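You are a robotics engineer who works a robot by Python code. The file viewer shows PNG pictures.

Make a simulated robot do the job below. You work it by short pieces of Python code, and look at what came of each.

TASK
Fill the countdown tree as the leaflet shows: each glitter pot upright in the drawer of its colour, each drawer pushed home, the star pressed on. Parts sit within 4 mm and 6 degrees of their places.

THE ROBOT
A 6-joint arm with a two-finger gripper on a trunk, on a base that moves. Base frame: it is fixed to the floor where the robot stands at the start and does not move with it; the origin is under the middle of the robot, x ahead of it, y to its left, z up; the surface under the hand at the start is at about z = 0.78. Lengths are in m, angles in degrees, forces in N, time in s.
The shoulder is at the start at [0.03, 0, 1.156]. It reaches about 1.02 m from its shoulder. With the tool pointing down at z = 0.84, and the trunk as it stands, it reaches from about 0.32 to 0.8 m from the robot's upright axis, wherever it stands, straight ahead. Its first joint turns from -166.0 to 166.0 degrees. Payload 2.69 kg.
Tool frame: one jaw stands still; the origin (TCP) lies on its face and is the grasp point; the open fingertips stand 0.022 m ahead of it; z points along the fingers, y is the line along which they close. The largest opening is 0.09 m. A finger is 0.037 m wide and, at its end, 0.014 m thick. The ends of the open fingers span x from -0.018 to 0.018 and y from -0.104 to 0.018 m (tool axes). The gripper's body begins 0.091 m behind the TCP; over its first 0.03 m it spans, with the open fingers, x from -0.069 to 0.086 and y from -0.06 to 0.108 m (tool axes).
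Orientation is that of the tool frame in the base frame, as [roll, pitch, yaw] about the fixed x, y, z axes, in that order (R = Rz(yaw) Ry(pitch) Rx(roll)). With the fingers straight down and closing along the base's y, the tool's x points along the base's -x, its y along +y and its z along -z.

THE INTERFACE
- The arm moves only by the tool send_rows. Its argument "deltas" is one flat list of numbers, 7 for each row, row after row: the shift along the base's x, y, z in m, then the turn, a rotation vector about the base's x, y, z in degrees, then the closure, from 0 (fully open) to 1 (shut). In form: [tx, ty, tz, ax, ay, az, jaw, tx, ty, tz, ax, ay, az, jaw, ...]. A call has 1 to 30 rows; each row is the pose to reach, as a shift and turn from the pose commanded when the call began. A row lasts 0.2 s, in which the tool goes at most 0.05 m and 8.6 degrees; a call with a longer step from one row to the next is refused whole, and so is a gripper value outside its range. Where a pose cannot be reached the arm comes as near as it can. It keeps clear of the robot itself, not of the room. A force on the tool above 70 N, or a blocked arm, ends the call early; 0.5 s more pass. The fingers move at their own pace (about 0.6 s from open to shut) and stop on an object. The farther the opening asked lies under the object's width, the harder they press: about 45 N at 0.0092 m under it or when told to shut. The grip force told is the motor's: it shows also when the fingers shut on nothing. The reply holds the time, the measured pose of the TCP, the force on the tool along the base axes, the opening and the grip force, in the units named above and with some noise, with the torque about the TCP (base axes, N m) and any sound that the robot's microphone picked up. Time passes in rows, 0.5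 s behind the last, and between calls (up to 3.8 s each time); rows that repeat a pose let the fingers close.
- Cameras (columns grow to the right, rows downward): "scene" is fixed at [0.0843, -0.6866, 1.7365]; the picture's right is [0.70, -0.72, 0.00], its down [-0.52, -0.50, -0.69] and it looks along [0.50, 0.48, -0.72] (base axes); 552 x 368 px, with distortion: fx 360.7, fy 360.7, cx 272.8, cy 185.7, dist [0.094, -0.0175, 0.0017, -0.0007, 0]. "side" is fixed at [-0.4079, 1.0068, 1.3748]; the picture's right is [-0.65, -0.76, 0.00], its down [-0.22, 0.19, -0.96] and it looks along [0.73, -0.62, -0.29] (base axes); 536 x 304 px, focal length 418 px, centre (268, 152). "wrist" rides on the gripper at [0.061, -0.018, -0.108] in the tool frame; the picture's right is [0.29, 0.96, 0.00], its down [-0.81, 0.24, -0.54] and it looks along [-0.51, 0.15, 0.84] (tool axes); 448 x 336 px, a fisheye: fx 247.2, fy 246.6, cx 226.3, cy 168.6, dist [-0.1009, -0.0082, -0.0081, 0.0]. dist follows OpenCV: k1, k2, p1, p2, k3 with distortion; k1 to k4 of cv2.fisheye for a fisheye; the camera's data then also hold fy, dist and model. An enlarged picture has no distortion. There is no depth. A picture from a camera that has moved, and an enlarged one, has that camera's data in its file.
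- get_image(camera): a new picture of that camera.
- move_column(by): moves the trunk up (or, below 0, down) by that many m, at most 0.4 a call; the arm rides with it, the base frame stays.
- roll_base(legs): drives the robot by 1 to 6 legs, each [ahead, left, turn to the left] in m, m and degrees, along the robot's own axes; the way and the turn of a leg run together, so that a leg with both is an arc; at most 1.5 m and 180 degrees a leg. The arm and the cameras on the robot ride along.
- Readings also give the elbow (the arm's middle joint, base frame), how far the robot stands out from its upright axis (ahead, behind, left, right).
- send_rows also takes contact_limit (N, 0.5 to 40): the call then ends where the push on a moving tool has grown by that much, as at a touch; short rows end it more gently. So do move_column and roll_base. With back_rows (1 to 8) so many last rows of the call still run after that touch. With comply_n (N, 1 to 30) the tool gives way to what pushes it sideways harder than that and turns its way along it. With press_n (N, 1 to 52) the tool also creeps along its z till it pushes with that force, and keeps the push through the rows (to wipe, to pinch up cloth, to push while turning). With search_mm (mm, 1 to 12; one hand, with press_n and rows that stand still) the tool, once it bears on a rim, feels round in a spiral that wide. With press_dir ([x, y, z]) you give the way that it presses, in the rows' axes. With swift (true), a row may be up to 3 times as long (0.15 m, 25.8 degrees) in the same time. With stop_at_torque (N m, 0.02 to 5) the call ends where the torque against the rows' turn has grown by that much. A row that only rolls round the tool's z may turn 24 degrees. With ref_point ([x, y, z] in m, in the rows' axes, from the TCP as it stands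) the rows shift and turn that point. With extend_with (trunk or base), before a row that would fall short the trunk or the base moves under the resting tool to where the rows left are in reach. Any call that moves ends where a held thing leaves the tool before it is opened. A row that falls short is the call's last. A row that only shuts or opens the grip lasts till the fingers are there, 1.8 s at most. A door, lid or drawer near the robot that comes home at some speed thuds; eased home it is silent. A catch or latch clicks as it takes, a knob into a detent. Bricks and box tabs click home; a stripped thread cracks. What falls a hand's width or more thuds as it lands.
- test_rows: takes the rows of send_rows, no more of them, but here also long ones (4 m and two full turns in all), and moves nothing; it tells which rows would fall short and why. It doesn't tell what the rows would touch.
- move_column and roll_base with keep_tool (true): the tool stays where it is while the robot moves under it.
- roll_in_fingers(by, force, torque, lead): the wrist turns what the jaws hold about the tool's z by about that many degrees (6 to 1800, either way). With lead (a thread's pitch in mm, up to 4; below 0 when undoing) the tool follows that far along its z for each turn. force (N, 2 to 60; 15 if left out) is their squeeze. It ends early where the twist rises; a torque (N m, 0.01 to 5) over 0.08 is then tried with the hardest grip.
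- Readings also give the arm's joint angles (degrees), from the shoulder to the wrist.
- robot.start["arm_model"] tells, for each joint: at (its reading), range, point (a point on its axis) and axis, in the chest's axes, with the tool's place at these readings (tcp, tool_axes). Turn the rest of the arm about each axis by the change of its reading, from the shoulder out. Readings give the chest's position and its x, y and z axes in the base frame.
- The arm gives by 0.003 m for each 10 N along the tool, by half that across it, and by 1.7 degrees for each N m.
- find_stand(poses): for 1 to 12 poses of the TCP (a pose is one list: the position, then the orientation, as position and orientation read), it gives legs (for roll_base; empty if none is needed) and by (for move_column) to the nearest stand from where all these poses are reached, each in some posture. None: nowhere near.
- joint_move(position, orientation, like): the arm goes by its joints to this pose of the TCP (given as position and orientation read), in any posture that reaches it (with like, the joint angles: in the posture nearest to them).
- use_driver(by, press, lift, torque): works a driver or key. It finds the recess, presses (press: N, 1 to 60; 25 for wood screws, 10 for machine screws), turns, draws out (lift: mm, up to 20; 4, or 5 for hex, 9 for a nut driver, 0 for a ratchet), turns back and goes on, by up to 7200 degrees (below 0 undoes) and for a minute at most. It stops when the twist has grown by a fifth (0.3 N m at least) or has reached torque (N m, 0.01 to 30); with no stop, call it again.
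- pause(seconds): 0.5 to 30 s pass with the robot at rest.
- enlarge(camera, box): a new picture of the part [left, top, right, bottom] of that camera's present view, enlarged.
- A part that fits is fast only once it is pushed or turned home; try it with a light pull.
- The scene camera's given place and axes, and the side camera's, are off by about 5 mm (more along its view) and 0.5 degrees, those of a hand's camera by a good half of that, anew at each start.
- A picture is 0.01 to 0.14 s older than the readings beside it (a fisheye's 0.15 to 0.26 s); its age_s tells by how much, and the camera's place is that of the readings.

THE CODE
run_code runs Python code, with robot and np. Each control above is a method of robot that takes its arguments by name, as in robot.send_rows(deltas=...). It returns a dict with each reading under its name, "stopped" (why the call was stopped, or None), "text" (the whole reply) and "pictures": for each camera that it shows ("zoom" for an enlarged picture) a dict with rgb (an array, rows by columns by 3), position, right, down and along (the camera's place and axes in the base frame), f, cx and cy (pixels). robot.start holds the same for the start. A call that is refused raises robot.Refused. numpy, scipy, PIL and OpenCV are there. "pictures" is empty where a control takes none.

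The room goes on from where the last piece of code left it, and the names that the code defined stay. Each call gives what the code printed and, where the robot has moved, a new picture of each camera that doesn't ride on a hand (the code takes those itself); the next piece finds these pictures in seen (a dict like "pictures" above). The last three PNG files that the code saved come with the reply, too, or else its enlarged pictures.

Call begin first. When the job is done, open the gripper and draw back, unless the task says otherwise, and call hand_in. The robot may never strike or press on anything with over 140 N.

Request:
begin()

```text
The code runs in /workdir/runs/start0.
clock: 0.0
position: [0.4336, 0.3074, 1.1131]
orientation: [-179.9, 0.0, 180.0]
force: [0.8, -0.5, 0.6]
moment: [0.0, -0.01, 0.02]
finger_gap: 0.0901
grasp_force: 0.0
joint angles: [-37.3, 19.1, 0.0, 104.4, 0.0, 56.5, 37.3]
elbow: [0.1656, 0.1011, 1.5274]
trunk travel left (down, up): [-0.225, 0.315]
robot x, y, heading: [-0.0032, -0.0009, -0.1]
stands out: [0.517, 0.27, 0.424, 0.27]
chest position: [0.0019, 0.0018, 1.1557]
chest axes: [[1.0, 0.0, -0.0023], [0.0, 1.0, -0.0014], [0.0023, 0.0014, 1.0]]
at 0 s; pictures: scene, side
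```

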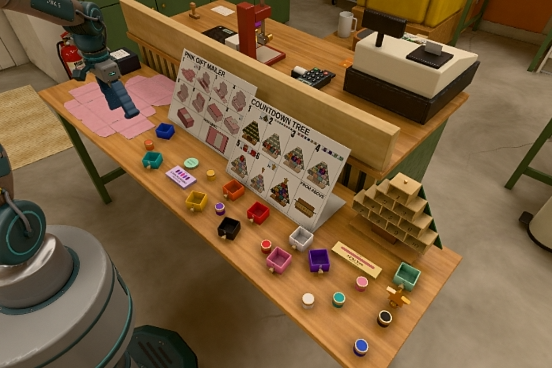

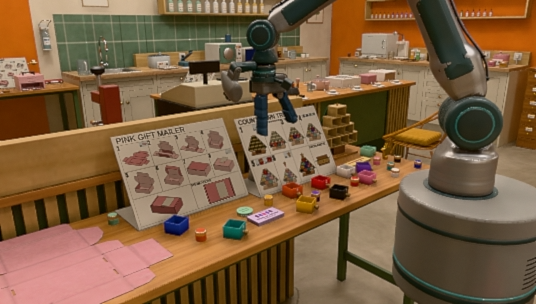

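```python
import numpy as np, cv2, json
from PIL import Image
print(robot.start.keys())
print(robot.start['arm_model'])
print(robot.start['text'])
def save(p,name,scale=1):
    im=Image.fromarray(p['rgb'])
    if scale!=1: im=im.resize((int(im.width*scale),int(im.height*scale)),Image.LANCZOS)
    im.save(name)
r=robot.enlarge(camera='scene',box=[220,90,355,235])
print(r['text']); print({k:v for k,v in r['pictures']['zoom'].items() if k!='rgb'}, r['pictures']['zoom']['rgb'].shape)
save(r['pictures']['zoom'],'a.png')
r=robot.enlarge(camera='scene',box=[340,160,460,270])
save(r['pictures']['zoom'],'b.png')
r=robot.get_image(camera='wrist')
print({k:v for k,v in r['pictures']['wrist'].items() if k!='rgb'})
save(r['pictures']['wrist'],'c.png',2)
```

```text
dict_keys(['stopped', 'text', 'clock', 'position', 'orientation', 'force', 'moment', 'finger_gap', 'grasp_force', 'joint angles', 'elbow', 'trunk travel left (down, up)', 'robot x, y, heading', 'stands out', 'chest position', 'chest axes', 'pictures', 'arm_model'])
{'at': [-37.33, 19.06, 0.0, 104.39, -0.04, 56.49, 37.35], 'range': [[-164.0, 164.0], [-84.0, 118.0], [0.0, 0.0], [2.0, 147.0], [-164.0, 164.0], [-115.0, 115.0], [-172.0, 172.0]], 'point': [[0.0278, -0.0014, -0.1724], [0.0274, -0.0016, 0.0007], [0.0587, 0.0223, 0.1158], [0.1616, 0.1008, 0.3716], [0.2585, 0.1747, 0.3389], [0.4277, 0.3037, 0.1992], [0.428, 0.3039, 0.1292]], 'axis': [[0.0023, 0.0014, -1.0], [-0.6064, 0.7952, -0.0003], [0.0, 0.0, 0.0], [-0.6064, 0.7952, -0.0003], [0.6647, 0.5068, -0.5489], [-0.6067, 0.7949, -0.0008], [0.0035, 0.0017, -1.0]], 'slides': [False, False, False, False, False, False, False], 'tcp': [0.4286, 0.3041, -0.0388], 'tool_axes': [[-1.0, 0.0, -0.0035], [-0.0001, 1.0, 0.0017], [0.0035, 0.0017, -1.0]]}
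clock: 0.0
position: [0.4336, 0.3074, 1.1131]
orientation: [-179.9, 0.0, 180.0]
force: [0.8, -0.5, 0.6]
moment: [0.0, -0.01, 0.02]
finger_gap: 0.0901
grasp_force: 0.0
joint angles: [-37.3, 19.1, 0.0, 104.4, 0.0, 56.5, 37.3]
elbow: [0.1656, 0.1011, 1.5274]
trunk travel left (down, up): [-0.225, 0.315]
robot x, y, heading: [-0.0032, -0.0009, -0.1]
stands out: [0.517, 0.27, 0.424, 0.27]
chest position: [0.0019, 0.0018, 1.1557]
chest axes: [[1.0, 0.0, -0.0023], [0.0, 1.0, -0.0014], [0.0023, 0.0014, 1.0]]
2.58 times; it has an f, cx and cy of its own
{'position': array([ 0.0843, -0.6866,  1.7365]), 'right': array([ 0.6972, -0.7169,  0.    ]), 'down': array([-0.5155, -0.5014, -0.6949]), 'along': array([ 0.4982,  0.4845, -0.7191]), 'f': 930.1, 'cx': 238.4, 'cy': 245.4, 'age_s': 0.111} (372, 552, 3)
{'position': array([0.3728, 0.2895, 1.2201]), 'right': array([-0.2883,  0.9575, -0.0012]), 'down': array([0.8087, 0.2442, 0.5351]), 'along': array([ 0.5126,  0.1533, -0.8447]), 'f': 247.2, 'cx': 226.3, 'cy': 168.6, 'fy': 246.6, 'dist': array([-0.1009, -0.0082, -0.0081,  0.    ]), 'model': 'fisheye', 'age_s': 0.235}
at 0 s; pictures: a.png, b.png, c.png
```

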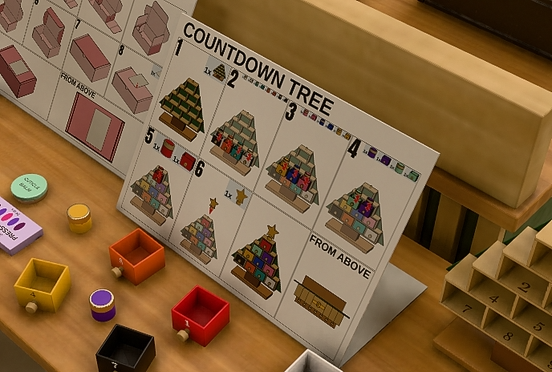

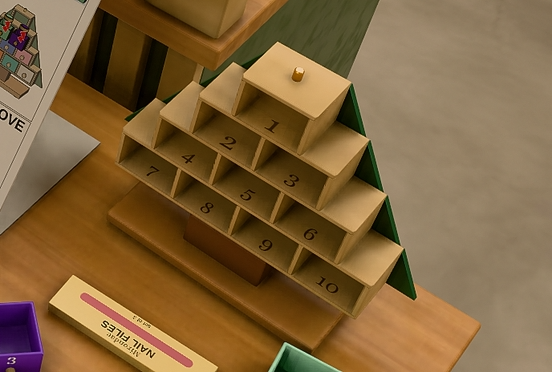

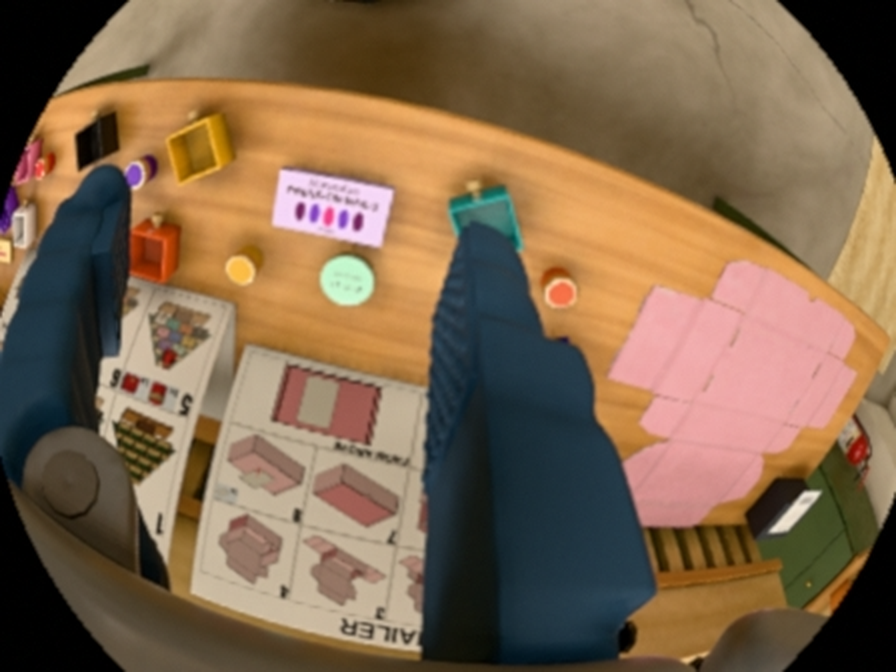

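```python
r=robot.enlarge(camera='scene',box=[238,105,298,160])
save(r['pictures']['zoom'],'a.png',2)
r=robot.enlarge(camera='scene',box=[283,120,350,195])
save(r['pictures']['zoom'],'b.png',2)
r=robot.enlarge(camera='scene',box=[222,145,322,225])
save(r['pictures']['zoom'],'c.png',2)
```

```text
at 0 s; pictures: a.png, b.png, c.png
```

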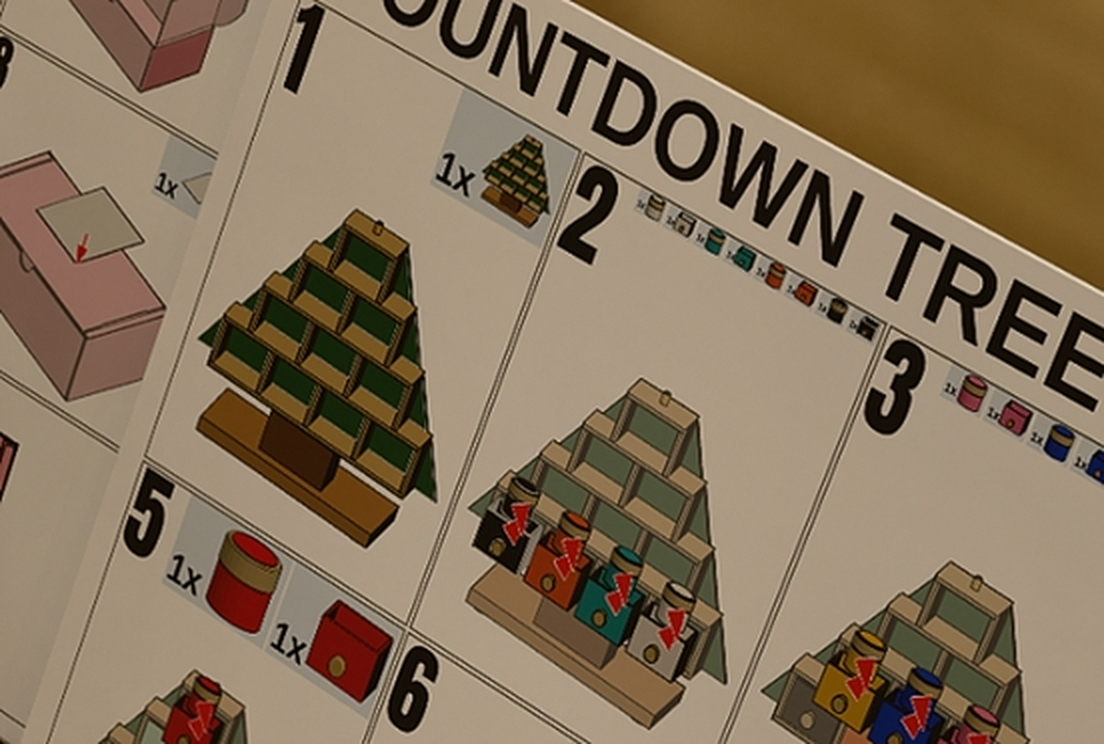

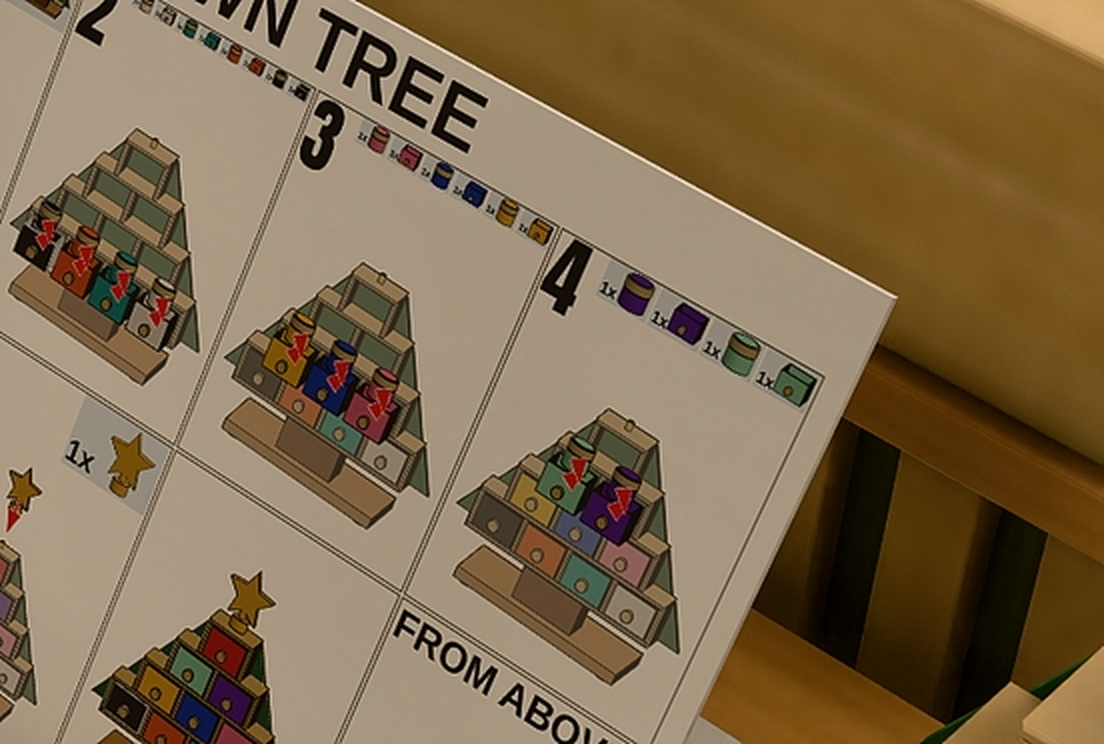

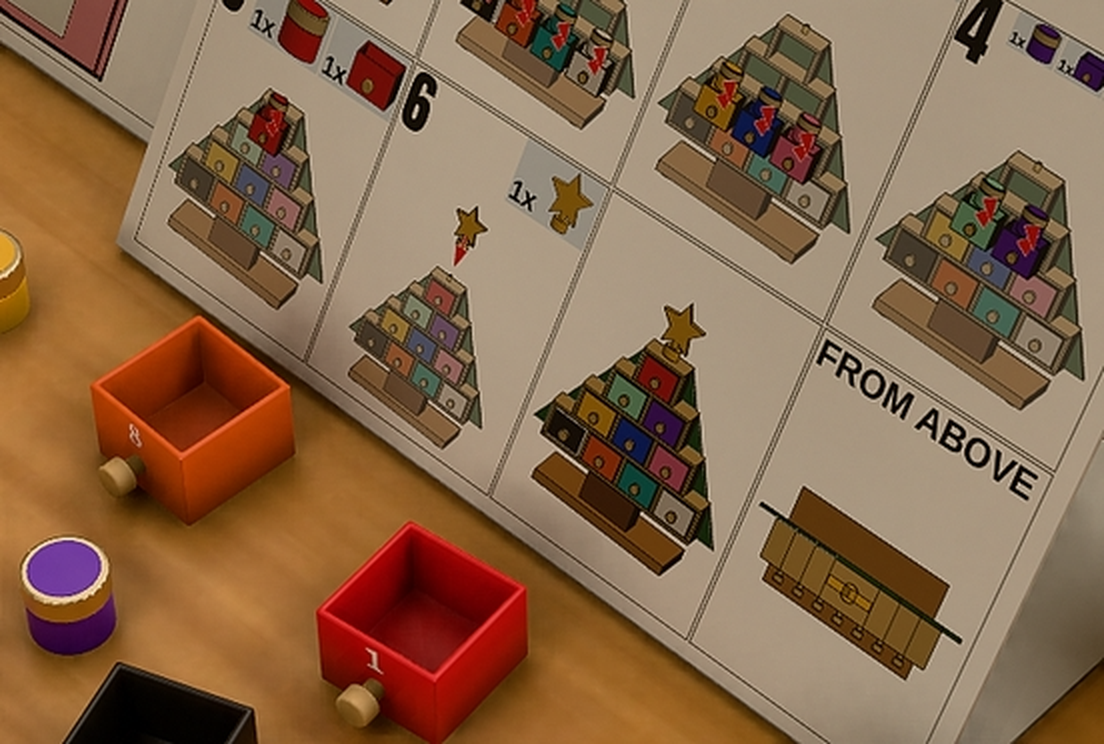

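```python
r=robot.enlarge(camera='scene',box=[125,110,260,215])
save(r['pictures']['zoom'],'a.png',2)
r=robot.enlarge(camera='scene',box=[200,175,345,285])
save(r['pictures']['zoom'],'b.png',2)
r=robot.enlarge(camera='scene',box=[290,240,440,365])
save(r['pictures']['zoom'],'c.png',2)
```

```text
at 0 s; pictures: a.png, b.png, c.png
```

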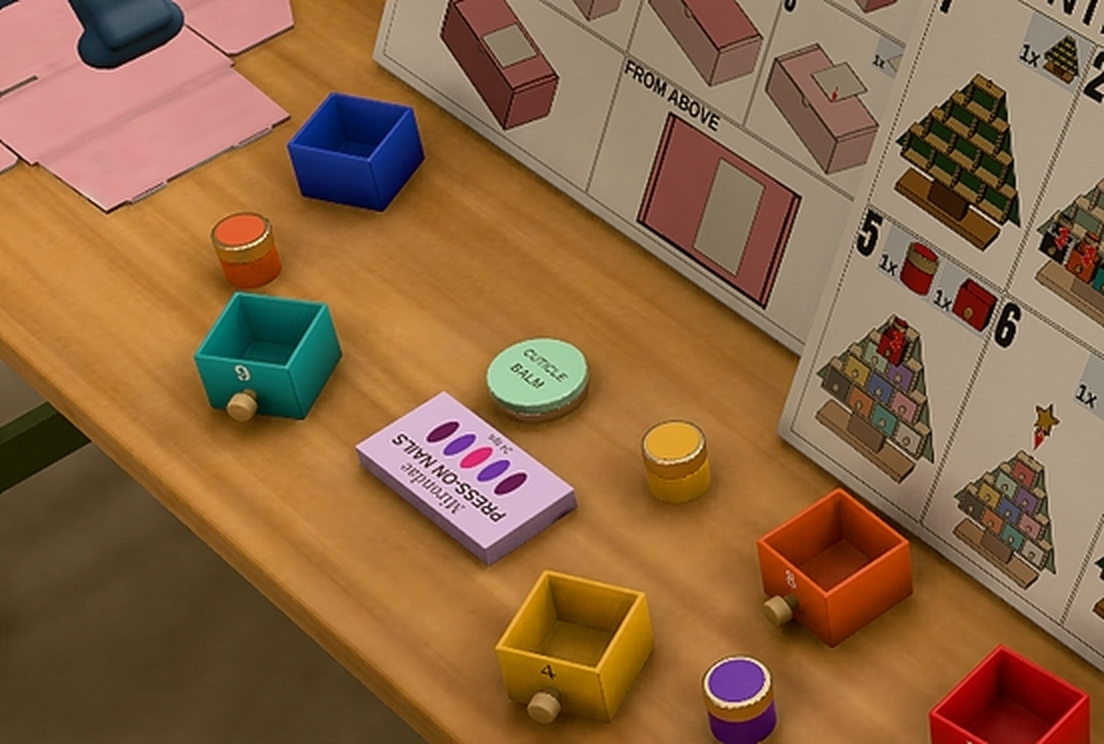

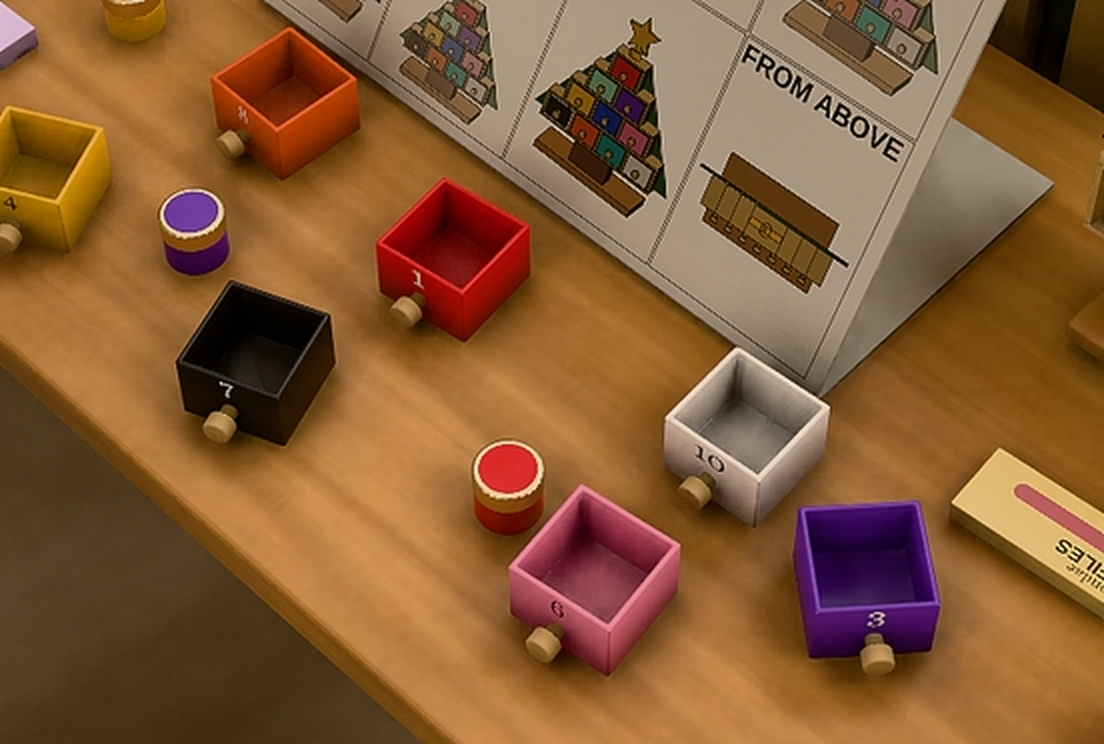

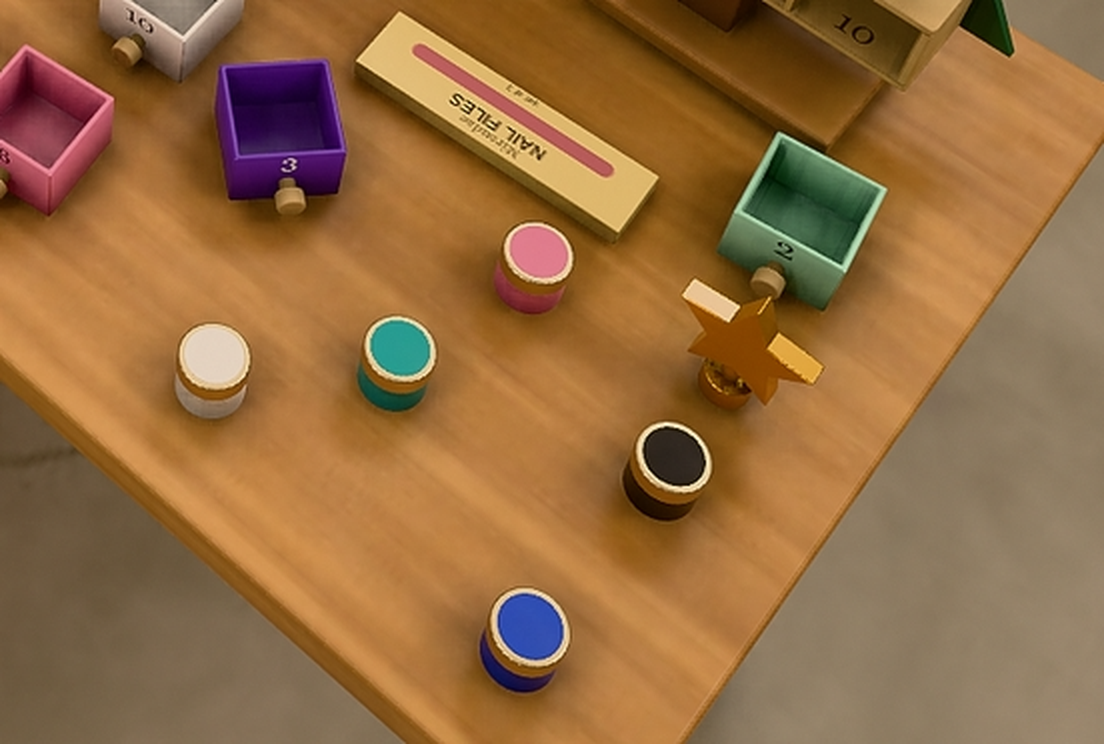

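```python
r=robot.enlarge(camera='side',box=[95,190,255,260])
save(r['pictures']['zoom'],'a.png',2)
r=robot.enlarge(camera='side',box=[300,95,430,215])
save(r['pictures']['zoom'],'b.png',2)
r=robot.enlarge(camera='scene',box=[90,50,210,150])
save(r['pictures']['zoom'],'c.png',2)
```

```text
at 0 s; pictures: a.png, b.png, c.png
```

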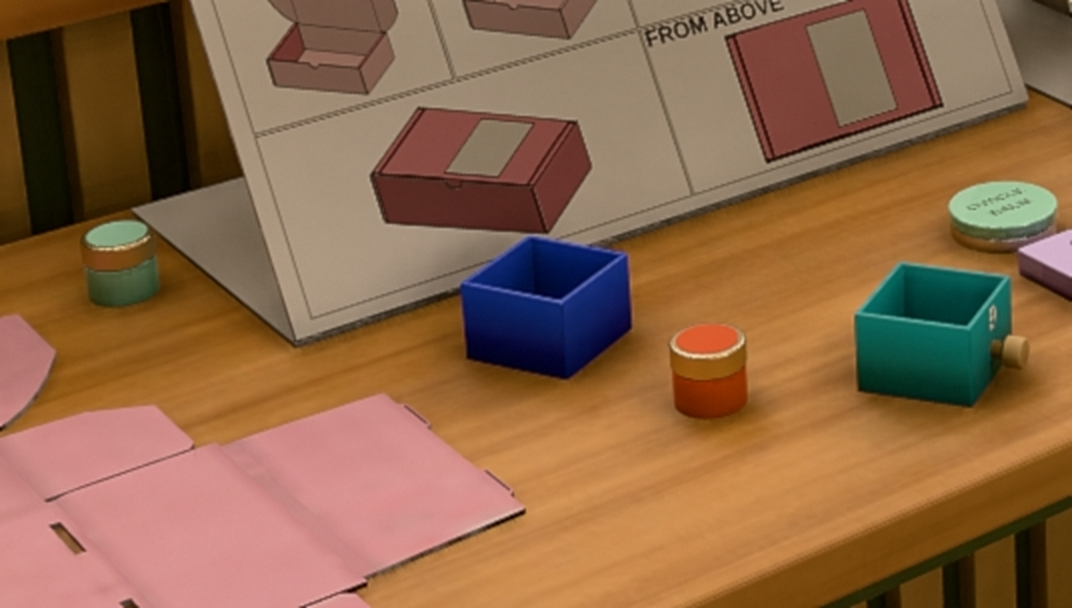

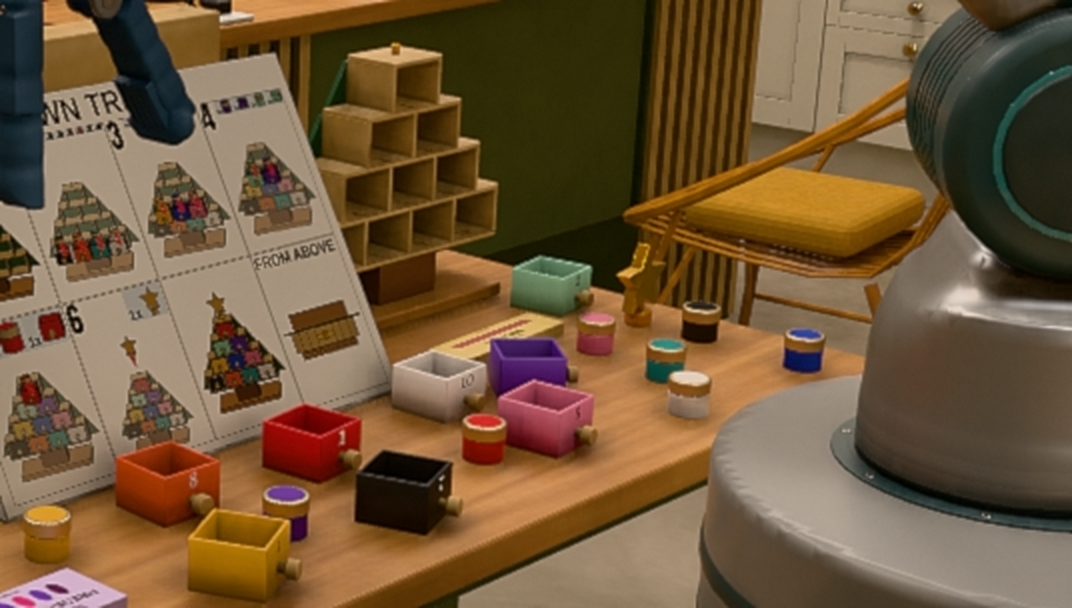

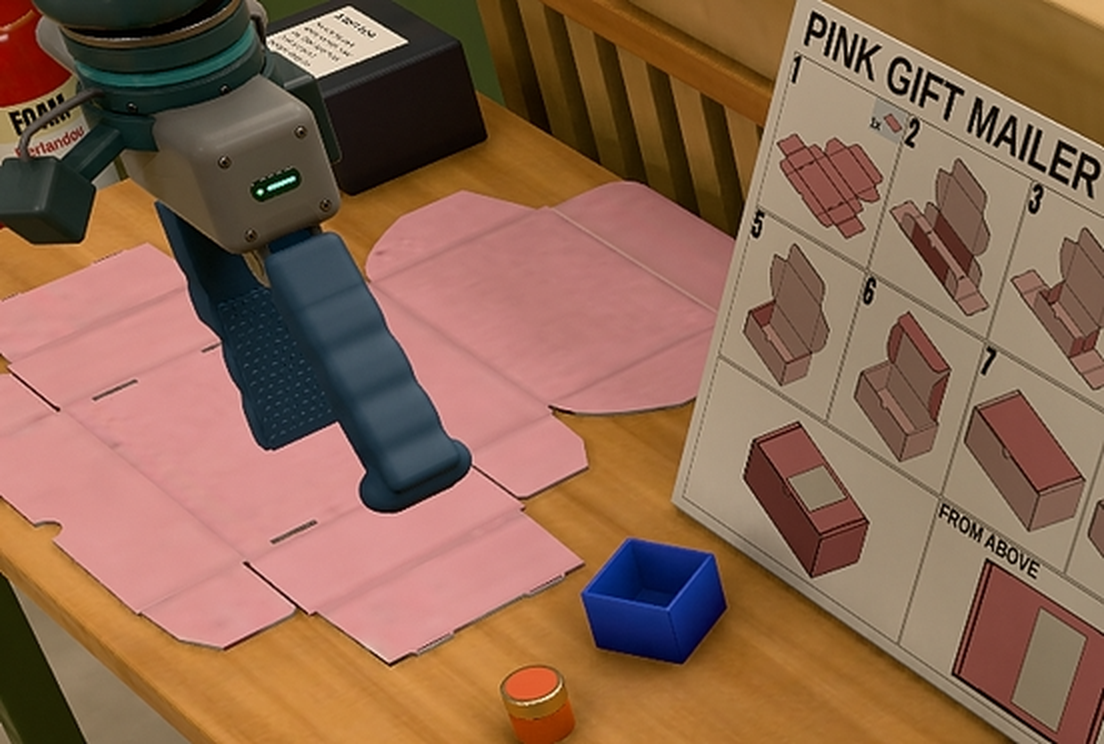

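```python
from scipy.spatial.transform import Rotation as Rot
from scipy.optimize import least_squares
np.set_printoptions(precision=4,suppress=True,linewidth=150)
def camR(p): return np.array([p['right'],p['down'],p['along']],float)
def ray(p,u,v):
    fx=p['f']; fy=p.get('fy',fx)
    x=(u-p['cx'])/fx; y=(v-p['cy'])/fy
    if p.get('model')=='fisheye':
        k=p['dist']; thd=np.hypot(x,y); th=thd
        for _ in range(30):
            f=th*(1+k[0]*th**2+k[1]*th**4+k[2]*th**6+k[3]*th**8)-thd
            df=1+3*k[0]*th**2+5*k[1]*th**4+7*k[2]*th**6+9*k[3]*th**8
            th-=f/df
        s=np.sin(th)/max(thd,1e-9); d=np.array([x*s,y*s,np.cos(th)])
    elif p.get('dist') is not None:
        K=np.array([[fx,0,p['cx']],[0,fy,p['cy']],[0,0,1]])
        q=cv2.undistortPoints(np.array([[[u,v]]],float),K,np.array(p['dist'],float))[0,0]; d=np.array([q[0],q[1],1])
    else: d=np.array([x,y,1])
    d=camR(p).T@d
    return np.array(p['position'],float),d/np.linalg.norm(d)
def onz(p,u,v,z):
    o,d=ray(p,u,v); return o+d*(z-o[2])/d[2]
def proj(p,X):
    X=np.atleast_2d(X); c=(X-p['position'])@camR(p).T
    fx=p['f']; fy=p.get('fy',fx)
    if p.get('model')=='fisheye':
        k=p['dist']; r=np.hypot(c[:,0],c[:,1]); th=np.arctan2(r,c[:,2])
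        thd=th*(1+k[0]*th**2+k[1]*th**4+k[2]*th**6+k[3]*th**8); x=c[:,0]/r*thd; y=c[:,1]/r*thd
    else:
        x=c[:,0]/c[:,2]; y=c[:,1]/c[:,2]
        if p.get('dist') is not None:
            k1,k2,p1,p2,k3=p['dist']; r2=x*x+y*y; g=1+k1*r2+k2*r2**2+k3*r2**3
            x,y=x*g+2*p1*x*y+p2*(r2+2*x*x), y*g+p1*(r2+2*y*y)+2*p2*x*y
    return np.c_[x*fx+p['cx'],y*fy+p['cy']]
def tri(rays):
    A=np.zeros((3,3));b=np.zeros(3)
    for o,d in rays:
        M=np.eye(3)-np.outer(d,d);A+=M;b+=M@o
    X=np.linalg.solve(A,b)
    return X,[float(np.linalg.norm(np.cross(X-o,d))) for o,d in rays]
def zoom(cam,box,name=None,s=2):
    p=robot.enlarge(camera=cam,box=[int(round(b)) for b in box])['pictures']['zoom']
    if name: save(p,name,s)
    return p
def h(u,v,s=2): return ((u+.5)/s-.5,(v+.5)/s-.5)
Z1=zoom('scene',[125,110,260,215]);Z2=zoom('scene',[200,175,345,285]);Z3=zoom('scene',[290,240,440,365]);ZT=zoom('scene',[340,160,460,270])
S1=zoom('side',[95,190,255,260]);S2=zoom('side',[300,95,430,215])
print('orange top',tri([ray(Z1,*h(242,229)),ray(S1,*h(707,339))]))
print('yellow top',tri([ray(Z1,*h(674,440)),ray(S2,*h(47,514))]))
print('purple top',tri([ray(Z2,*h(192,212)),ray(S2,*h(286,494))]))
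print('red top',tri([ray(Z2,*h(509,467)),ray(S2,*h(484,422))]))
print('white top',tri([ray(Z3,*h(214,354)),ray(S2,*h(689,379))]))
print('blue top',tri([ray(Z3,*h(530,625)),ray(S2,*h(804,335))]))
print('peg top',tri([ray(ZT,298,70),ray(S2,*h(396,44))]))
for n,pts in dict(red=[(444,178),(529,224),(463,291),(377,243)],pink=[(582,486),(680,545),(608,628),(510,567)],white=[(736,348),(830,406),(758,476),(665,417)]).items():
    P=np.array([onz(Z2,*h(*q),0.815) for q in pts]); print(n,P.mean(0),np.linalg.norm(P-np.roll(P,1,0),axis=1))
print('table',onz(Z3,*h(1100,85),0.78),onz(Z3,*h(680,740),0.78),onz(Z3,*h(0,360),0.78),onz(Z1,*h(0,310),0.78))
print('mint',onz(S1,*h(117,235),0.81))
print('leaflet',onz(Z2,*h(822,395),0.78),onz(Z1,*h(780,440),0.78),onz(Z1,*h(376,62),0.78))
```

```text
orange top (array([0.5491, 0.453 , 0.8145]), [0.0033235240077549525, 0.003323524007755087])
yellow top (array([0.6103, 0.1438, 0.8153]), [0.002722047603666939, 0.002722047603667201])
purple top (array([ 0.5281, -0.0053,  0.8151]), [0.0016111483336082842, 0.001611148333608369])
red top (array([ 0.5298, -0.2245,  0.8152]), [0.0015885812725406853, 0.001588581272540704])
white top (array([ 0.4854, -0.4296,  0.8149]), [0.0009487441232670785, 0.0009487441232672936])
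blue top (array([ 0.4846, -0.6   ,  0.8162]), [0.0005061974919066888, 0.0005061974919068079])
peg top (array([ 0.8322, -0.4598,  1.0366]), [0.0011478761740944456, 0.0011478761740944994])
red [ 0.6101 -0.1065  0.815 ] [0.0528 0.0523 0.0526 0.0523]
pink [ 0.5247 -0.2835  0.815 ] [0.0529 0.0529 0.0527 0.0521]
white [ 0.6299 -0.2801  0.815 ] [0.0527 0.0534 0.0525 0.0522]
table [ 0.9309 -0.649   0.78  ] [ 0.5052 -0.6676  0.78  ] [ 0.43 -0.35  0.78] [0.4343 0.5357 0.78  ]
mint [0.8187 0.6051 0.81  ]
leaflet [ 0.6827 -0.2841  0.78  ] [0.6732 0.1373 0.78  ] [0.7205 0.5831 0.78  ]
at 0 s; pictures: 017_zoom.png, 018_zoom.png, 019_zoom.png
```

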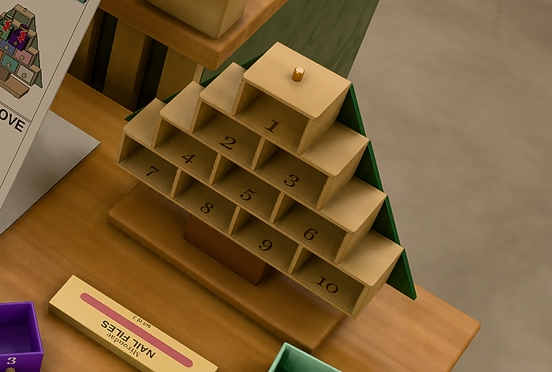

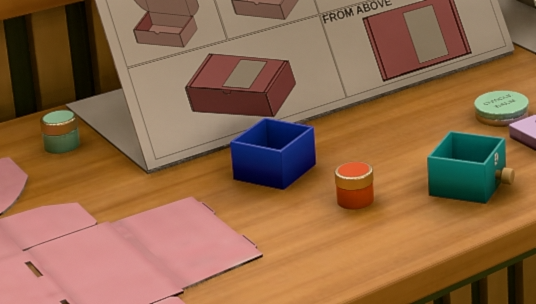

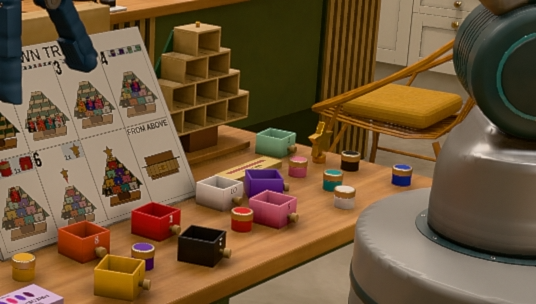

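```python
ST={'last':robot.start,'jaw':0.0}
def upd(r):
    if 'position' in r: ST['last']=r
    return r
def pose(r=None):
    r=r or ST['last']
    return np.array(r['position'],float),Rot.from_euler('xyz',r['orientation'],degrees=True).as_matrix()
def Rz(a): return Rot.from_euler('z',a,degrees=True).as_matrix()
def Ry(a): return Rot.from_euler('y',a,degrees=True).as_matrix()
def Rx(a): return Rot.from_euler('x',a,degrees=True).as_matrix()
RD=np.diag([-1.,1,-1])
def eul(R): return Rot.from_matrix(R).as_euler('xyz',degrees=True)
def mkrows(p,R,jaw,step=0.03,astep=6,hold=0,ease=True):
    p0,R0=pose()
    d=np.array(p)-p0; rv=Rot.from_matrix(R@R0.T).as_rotvec(degrees=True)
    n=max(np.linalg.norm(d)/step,np.linalg.norm(rv)/astep)
    if ease and n>1:
        n=int(np.ceil(n*1.25))+1
        w=np.ones(n); 
        k=max(1,n//5)
        for i in range(k): w[i]=w[-1-i]=(i+1)/(k+1)
        s=np.cumsum(w)/w.sum()
    else:
        n=max(1,int(np.ceil(n))); s=np.arange(1,n+1)/n
    s=list(s)+[1.]*hold
    return [np.r_[d*t,rv*t,jaw] for t in s]
def brief(r=None):
    r=r or ST['last']
    extra=[l for l in r['text'].split('\n') if not l.startswith(('clock','position','orientation','force:','moment','finger_gap','grasp_force','joint angles','elbow','trunk travel','robot x','stands out','chest'))]
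    print('t',r['clock'],'p',r['position'],'o',r['orientation'],'F',r['force'],'M',r['moment'],'gap',r['finger_gap'],'g',r['grasp_force'],'|',r['stopped'],extra)
def send(rows,**kw):
    return upd(robot.send_rows(deltas=[float(x) for x in np.ravel(rows)],**kw))
def goto(p=None,R=None,jaw=None,step=0.03,astep=6,hold=0,ease=True,v=True,**kw):
    p0,R0=pose()
    p=p0 if p is None else np.array(p,float); R=R0 if R is None else R
    if jaw is not None: ST['jaw']=jaw
    while True:
        rows=mkrows(p,R,ST['jaw'],step,astep,hold,ease)
        r=send(rows[:30],**kw)
        if r['stopped'] or len(rows)-hold<=30: break
    if v or r['stopped']: brief(r)
    return r
def grip(j,n=2,v=True):
    ST['jaw']=j
    r=send([[0,0,0,0,0,0,j]]*n)
    if v: brief(r)
    return r
def zat(cam,X,half,name=None,s=2):
    base=robot.start['pictures'][cam]; u,v=proj(base,X)[0]
    H,W=base['rgb'].shape[:2]; hw=half; hh=half*H/W
    u=min(max(u,hw),W-hw); v=min(max(v,hh),H-hh)
    return zoom(cam,[u-hw,v-hh,u+hw,v+hh],name,s)
def mosaic(ps,name,cols=2,s=1):
    ims=[p['rgb'] if isinstance(p,dict) else p for p in ps]
    H=max(i.shape[0] for i in ims);W=max(i.shape[1] for i in ims); rows=(len(ims)+cols-1)//cols
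    M=np.zeros((H*rows,W*cols,3),np.uint8)
    for k,i in enumerate(ims): M[k//cols*H:k//cols*H+i.shape[0],k%cols*W:k%cols*W+i.shape[1]]=i
    save({'rgb':M},name,s)
goto([0.43,0.31,1.11],Rz(-40)@RD)
G=[]
for j in [0,0.4,0.66,1.0]:
    r=grip(j); G.append((zat('side',pose()[0]+[0,0,0.04],60),r))
print(r['text'])
mosaic([g[0] for g in G],'a.png',2,1.5)
```

```text
t 3.1 p [0.4282, 0.3094, 1.1115] o [179.9, 0.1, 139.8] F [0.0, 0.1, 0.3] M [0.02, -0.01, 0.03] gap 0.0901 g 0.2 | None ["joints allow a turn about the tool's z of: [90.0, -250.0]"]
t 3.5 p [0.4284, 0.3096, 1.1115] o [179.9, 0.1, 139.8] F [0.1, 0.0, -0.4] M [-0.02, 0.02, 0.0] gap 0.0901 g 0.0 | None ['mean force: [-0.31, 0.05, -0.12]', "joints allow a turn about the tool's z of: [90.0, -250.0]"]
t 4.5 p [0.4286, 0.3097, 1.1118] o [-180.0, 0.1, 139.8] F [0.1, 0.0, 0.5] M [-0.02, -0.01, 0.0] gap 0.0542 g 0.1 | None ['mean force: [0.23, 0.51, -0.03]', "joints allow a turn about the tool's z of: [90.0, -250.0]"]
t 5.3 p [0.4283, 0.3094, 1.1113] o [-179.7, 0.1, 139.9] F [0.2, 0.5, -0.6] M [0.0, 0.0, 0.0] gap 0.0309 g 0.1 | None ['mean force: [0.01, 0.04, 0.04]', "joints allow a turn about the tool's z of: [90.0, -250.0]"]
t 6.1 p [0.4284, 0.3095, 1.1112] o [180.0, 0.0, 139.9] F [0.7, -0.2, 0.5] M [0.0, 0.01, -0.01] gap 0.0003 g 34.8 | None ['mean force: [-0.07, -0.09, -0.31]', "joints allow a turn about the tool's z of: [90.0, -250.0]"]
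clock: 6.1
position: [0.4284, 0.3095, 1.1112]
orientation: [180.0, 0.0, 139.9]
force: [0.7, -0.2, 0.5]
mean force: [-0.07, -0.09, -0.31]
moment: [0.0, 0.01, -0.01]
finger_gap: 0.0003
grasp_force: 34.8
joint angles: [-37.8, 18.7, 0.0, 105.1, 0.0, 56.0, 77.9]
elbow: [0.1641, 0.1026, 1.5276]
joints allow a turn about the tool's z of: [90.0, -250.0]
trunk travel left (down, up): [-0.225, 0.315]
robot x, y, heading: [-0.0032, -0.0009, -0.1]
stands out: [0.557, 0.27, 0.41, 0.27]
chest position: [0.0019, 0.0019, 1.1557]
chest axes: [[1.0, 0.0, -0.0022], [0.0, 1.0, -0.0014], [0.0022, 0.0014, 1.0]]
at 6 s; pictures: scene, side, a.png
```

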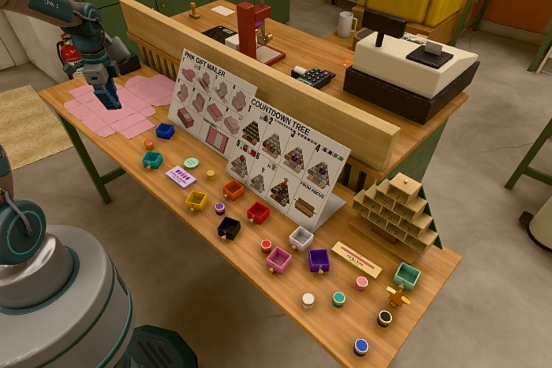

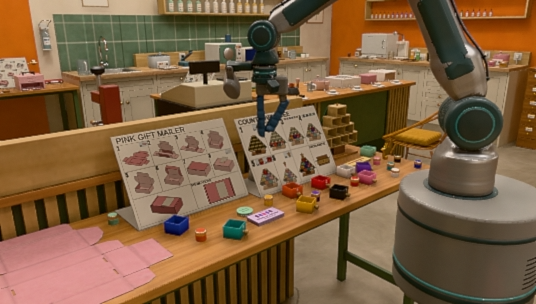

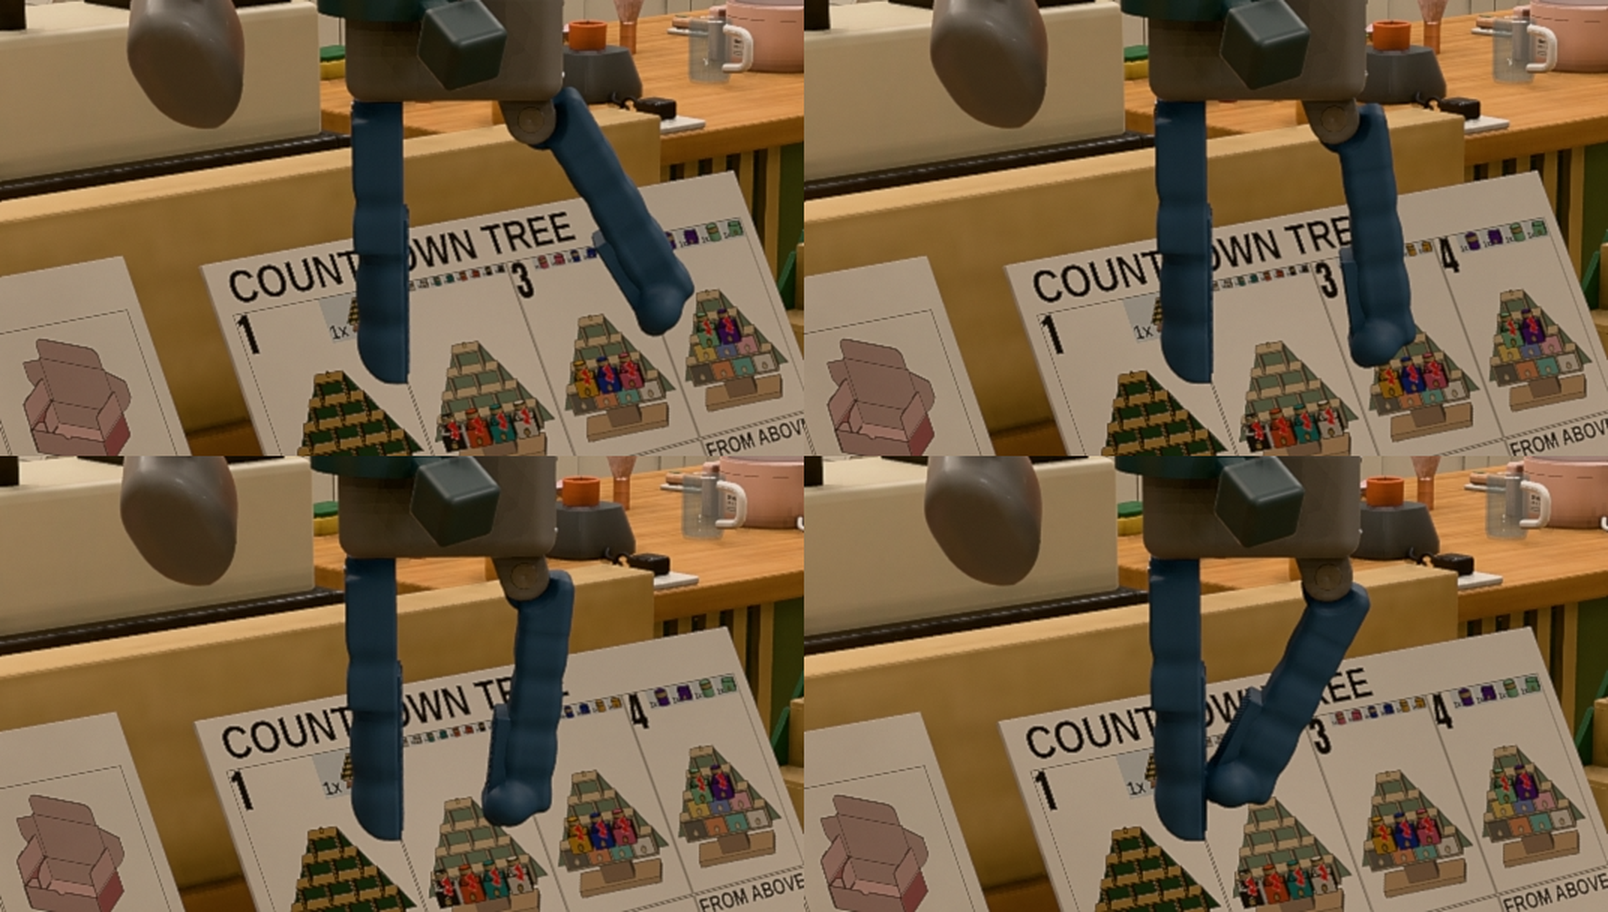

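```python
def toolgrid(p,r,plane,name,s=2,rng=None):
    P,R=pose(r); im=cv2.resize(p['rgb'],None,fx=s,fy=s,interpolation=cv2.INTER_CUBIC)
    a_rng,z_rng,off=rng
    for a in a_rng:
        for z in z_rng:
            q=np.array([a,off,z]) if plane=='x' else np.array([off,a,z])
            u,v=(proj(p,P+R@q)[0]+.5)*s-.5
            cv2.circle(im,(int(round(u)),int(round(v))),4 if (abs(a)<1e-6 and abs(z)<1e-6) else 1,(255,255,0),-1)
    Image.fromarray(im).save(name)
r=grip(0.66)
p=zat('side',pose()[0]+[0,0,0.09],110)
toolgrid(p,r,'y','a.png',2.5,(np.arange(-.12,.121,.02),np.arange(-.24,.041,.02),0))
r=goto(None,Rz(-130)@RD,astep=8,hold=2)
p=zat('side',pose()[0]+[0,0,0.09],110)
toolgrid(p,r,'x','b.png',2.5,(np.arange(-.12,.121,.02),np.arange(-.24,.041,.02),0))
p=zat('side',pose()[0]+[0,0,0.01],45)
toolgrid(p,r,'x','c.png',2,(np.arange(-.03,.031,.01),np.arange(-.03,.031,.01),-0.04))
```

```text
t 7.1 p [0.4286, 0.3096, 1.1116] o [-179.9, 0.0, 139.9] F [-0.7, 1.4, 0.0] M [0.01, -0.02, 0.01] gap 0.031 g 0.0 | None ['mean force: [-0.07, -0.13, -0.2]', "joints allow a turn about the tool's z of: [90.0, -250.0]"]
t 10.8 p [0.4285, 0.3099, 1.1117] o [179.9, 0.2, 50.3] F [-0.2, -0.2, -0.1] M [-0.01, 0.04, -0.03] gap 0.031 g 0.1 | None ['mean force: [-0.27, 0.23, -0.11]', "joints allow a turn about the tool's z of: [0.0, -340.0]"]
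at 11 s; pictures: scene, side, a.png, b.png, c.png
```

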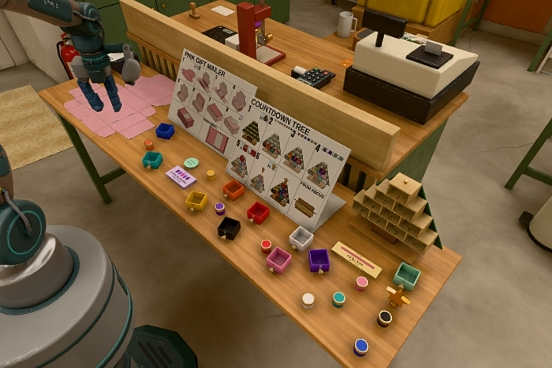

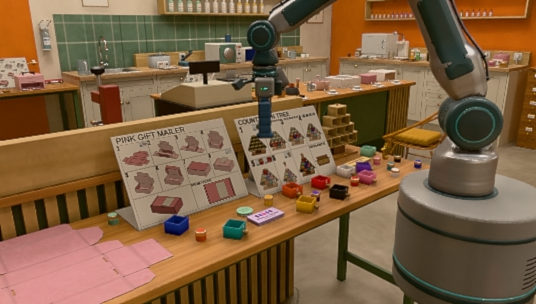

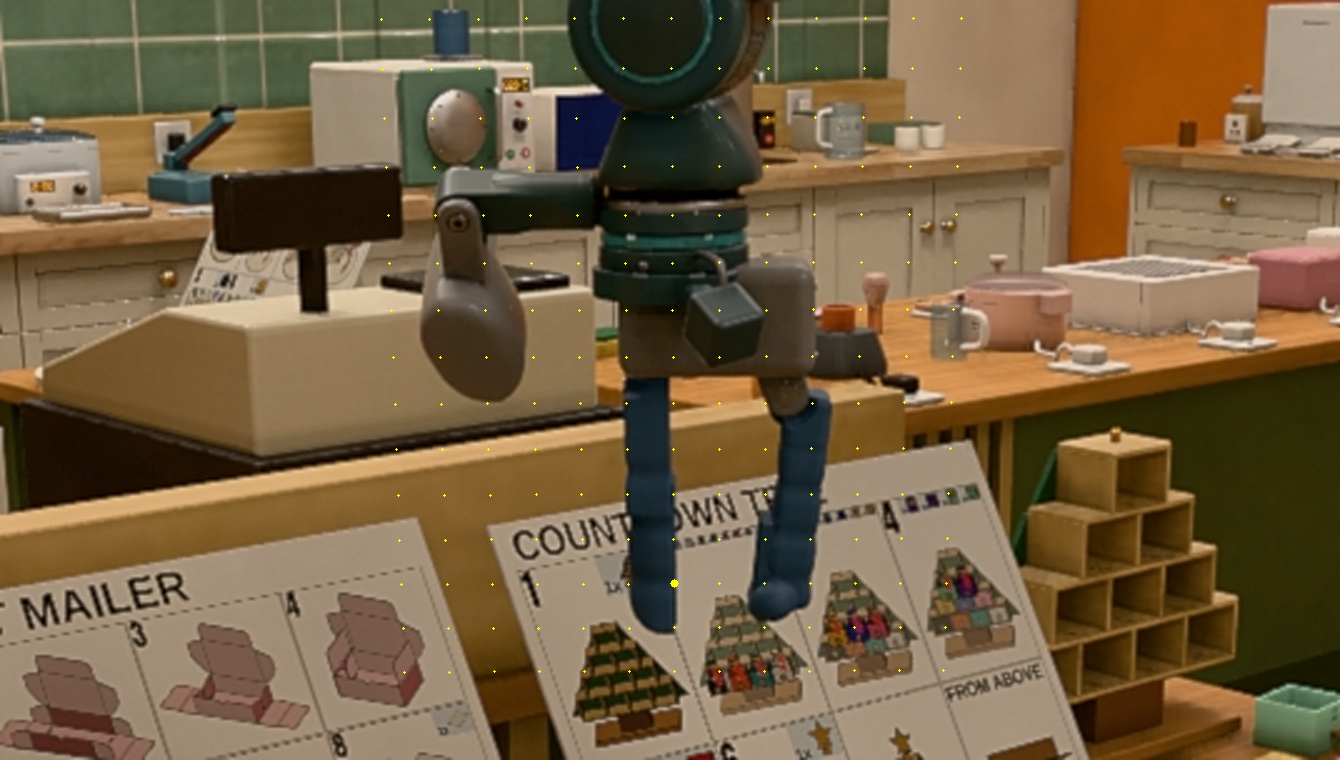

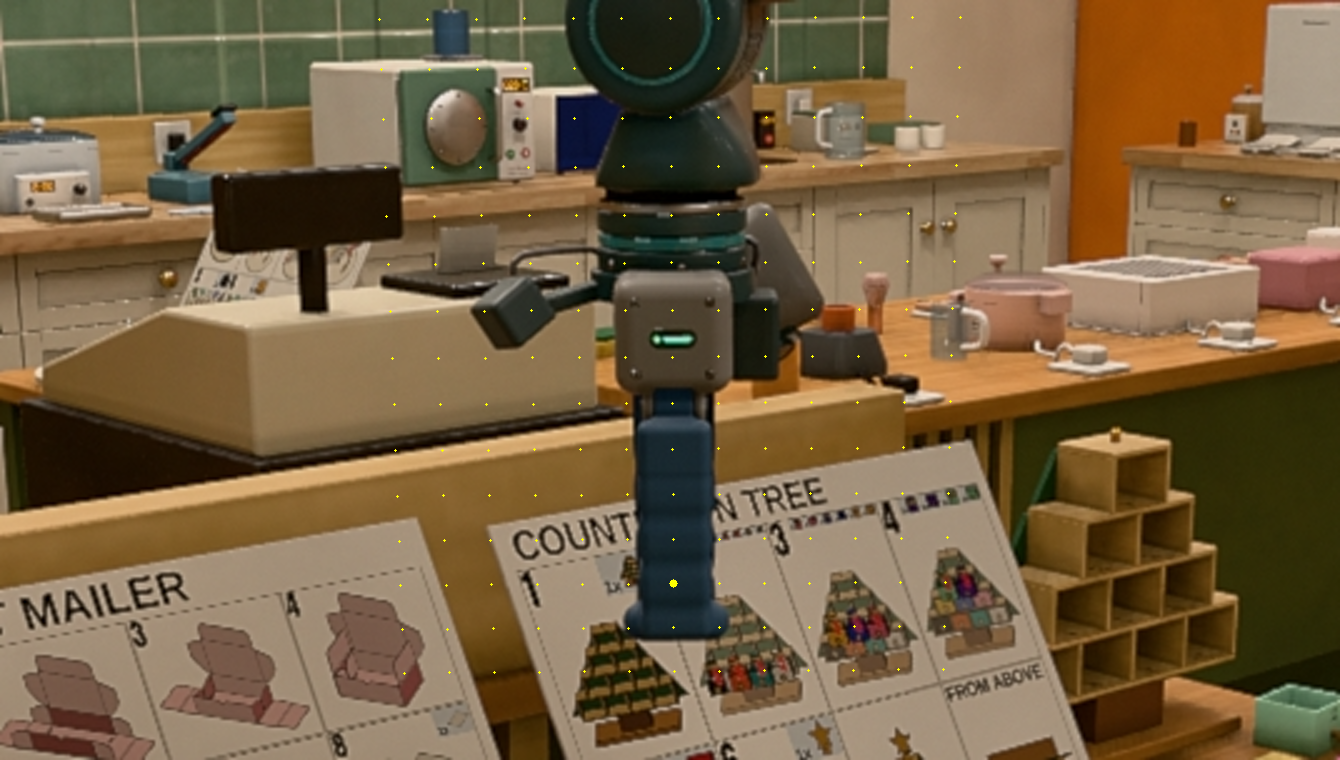

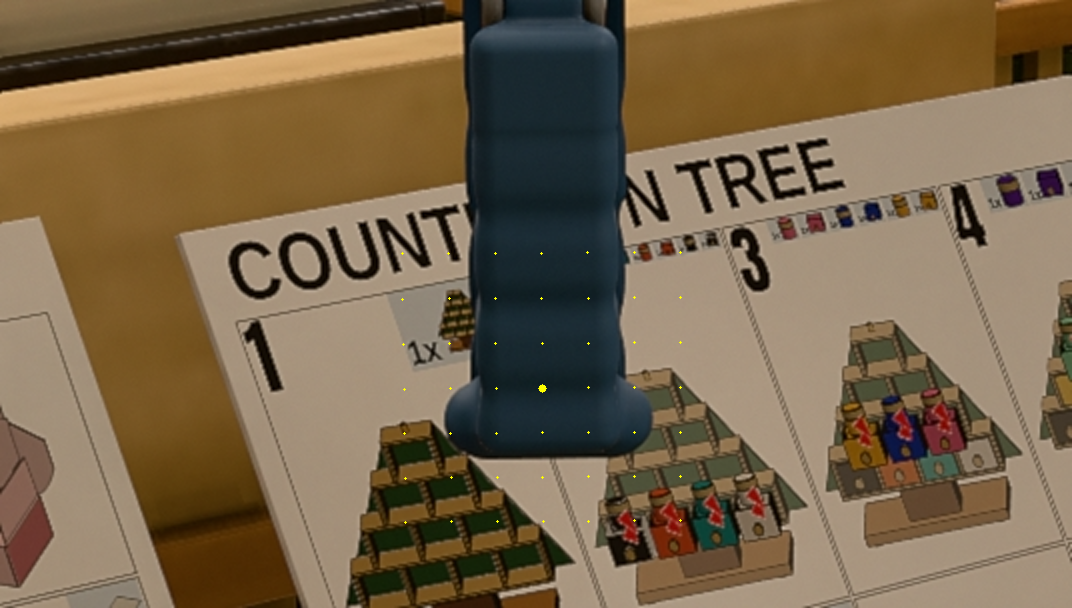

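```python
goto([0.43,0.1,1.11],RD,astep=8,jaw=0)
r=goto([0.45,-0.35,1.02],RD,hold=3)
print(r['joint angles'])
def wimg(name=None,s=2):
    p=robot.get_image(camera='wrist')['pictures']['wrist']
    if name: save(p,name,s)
    return p
w=wimg('a.png')
u,v=proj(w,[0.4854,-0.4296,0.815])[0]; print(u,v)
z=zoom('wrist',[u-40,v-30,u+40,v+30],'b.png',1)
print({k:v for k,v in w.items() if k!='rgb'})
print({k:v for k,v in z.items() if k!='rgb'},z['rgb'].shape)
```

```text
t 16.2 p [0.4296, 0.0989, 1.1102] o [179.8, -0.2, 179.9] F [0.0, 0.2, 0.6] M [0.02, 0.0, -0.01] gap 0.0901 g 0.0 | None ["joints allow a turn about the tool's z of: [150.0, -180.0]"]
t 21.8 p [0.4514, -0.3507, 1.0211] o [-179.9, -0.2, 179.9] F [-0.7, 0.5, -0.7] M [0.05, 0.0, 0.01] gap 0.0901 g 0.1 | None ['mean force: [0.0, -0.07, 0.11]', "joints allow a turn about the tool's z of: [210.0, -130.0]"]
[39.7, 30.8, 0.0, 101.6, -0.2, 47.6, -39.5]
162.33411700684906 90.20045404750697
{'position': array([ 0.391 , -0.3695,  1.128 ]), 'right': array([-0.2872,  0.9579,  0.0012]), 'down': array([0.8113, 0.2425, 0.532 ]), 'along': array([ 0.5094,  0.1537, -0.8467]), 'f': 247.2, 'cx': 226.3, 'cy': 168.6, 'fy': 246.6, 'dist': array([-0.1009, -0.0082, -0.0081,  0.    ]), 'model': 'fisheye', 'age_s': 0.235}
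{'position': array([ 0.391 , -0.3695,  1.128 ]), 'right': array([-0.2872,  0.9579,  0.0012]), 'down': array([0.8113, 0.2425, 0.532 ]), 'along': array([ 0.5094,  0.1537, -0.8467]), 'f': 1088.9, 'cx': 557.4, 'cy': 624.2, 'age_s': 0.235} (448, 448, 3)
at 22 s; pictures: scene, side, a.png, b.png
```

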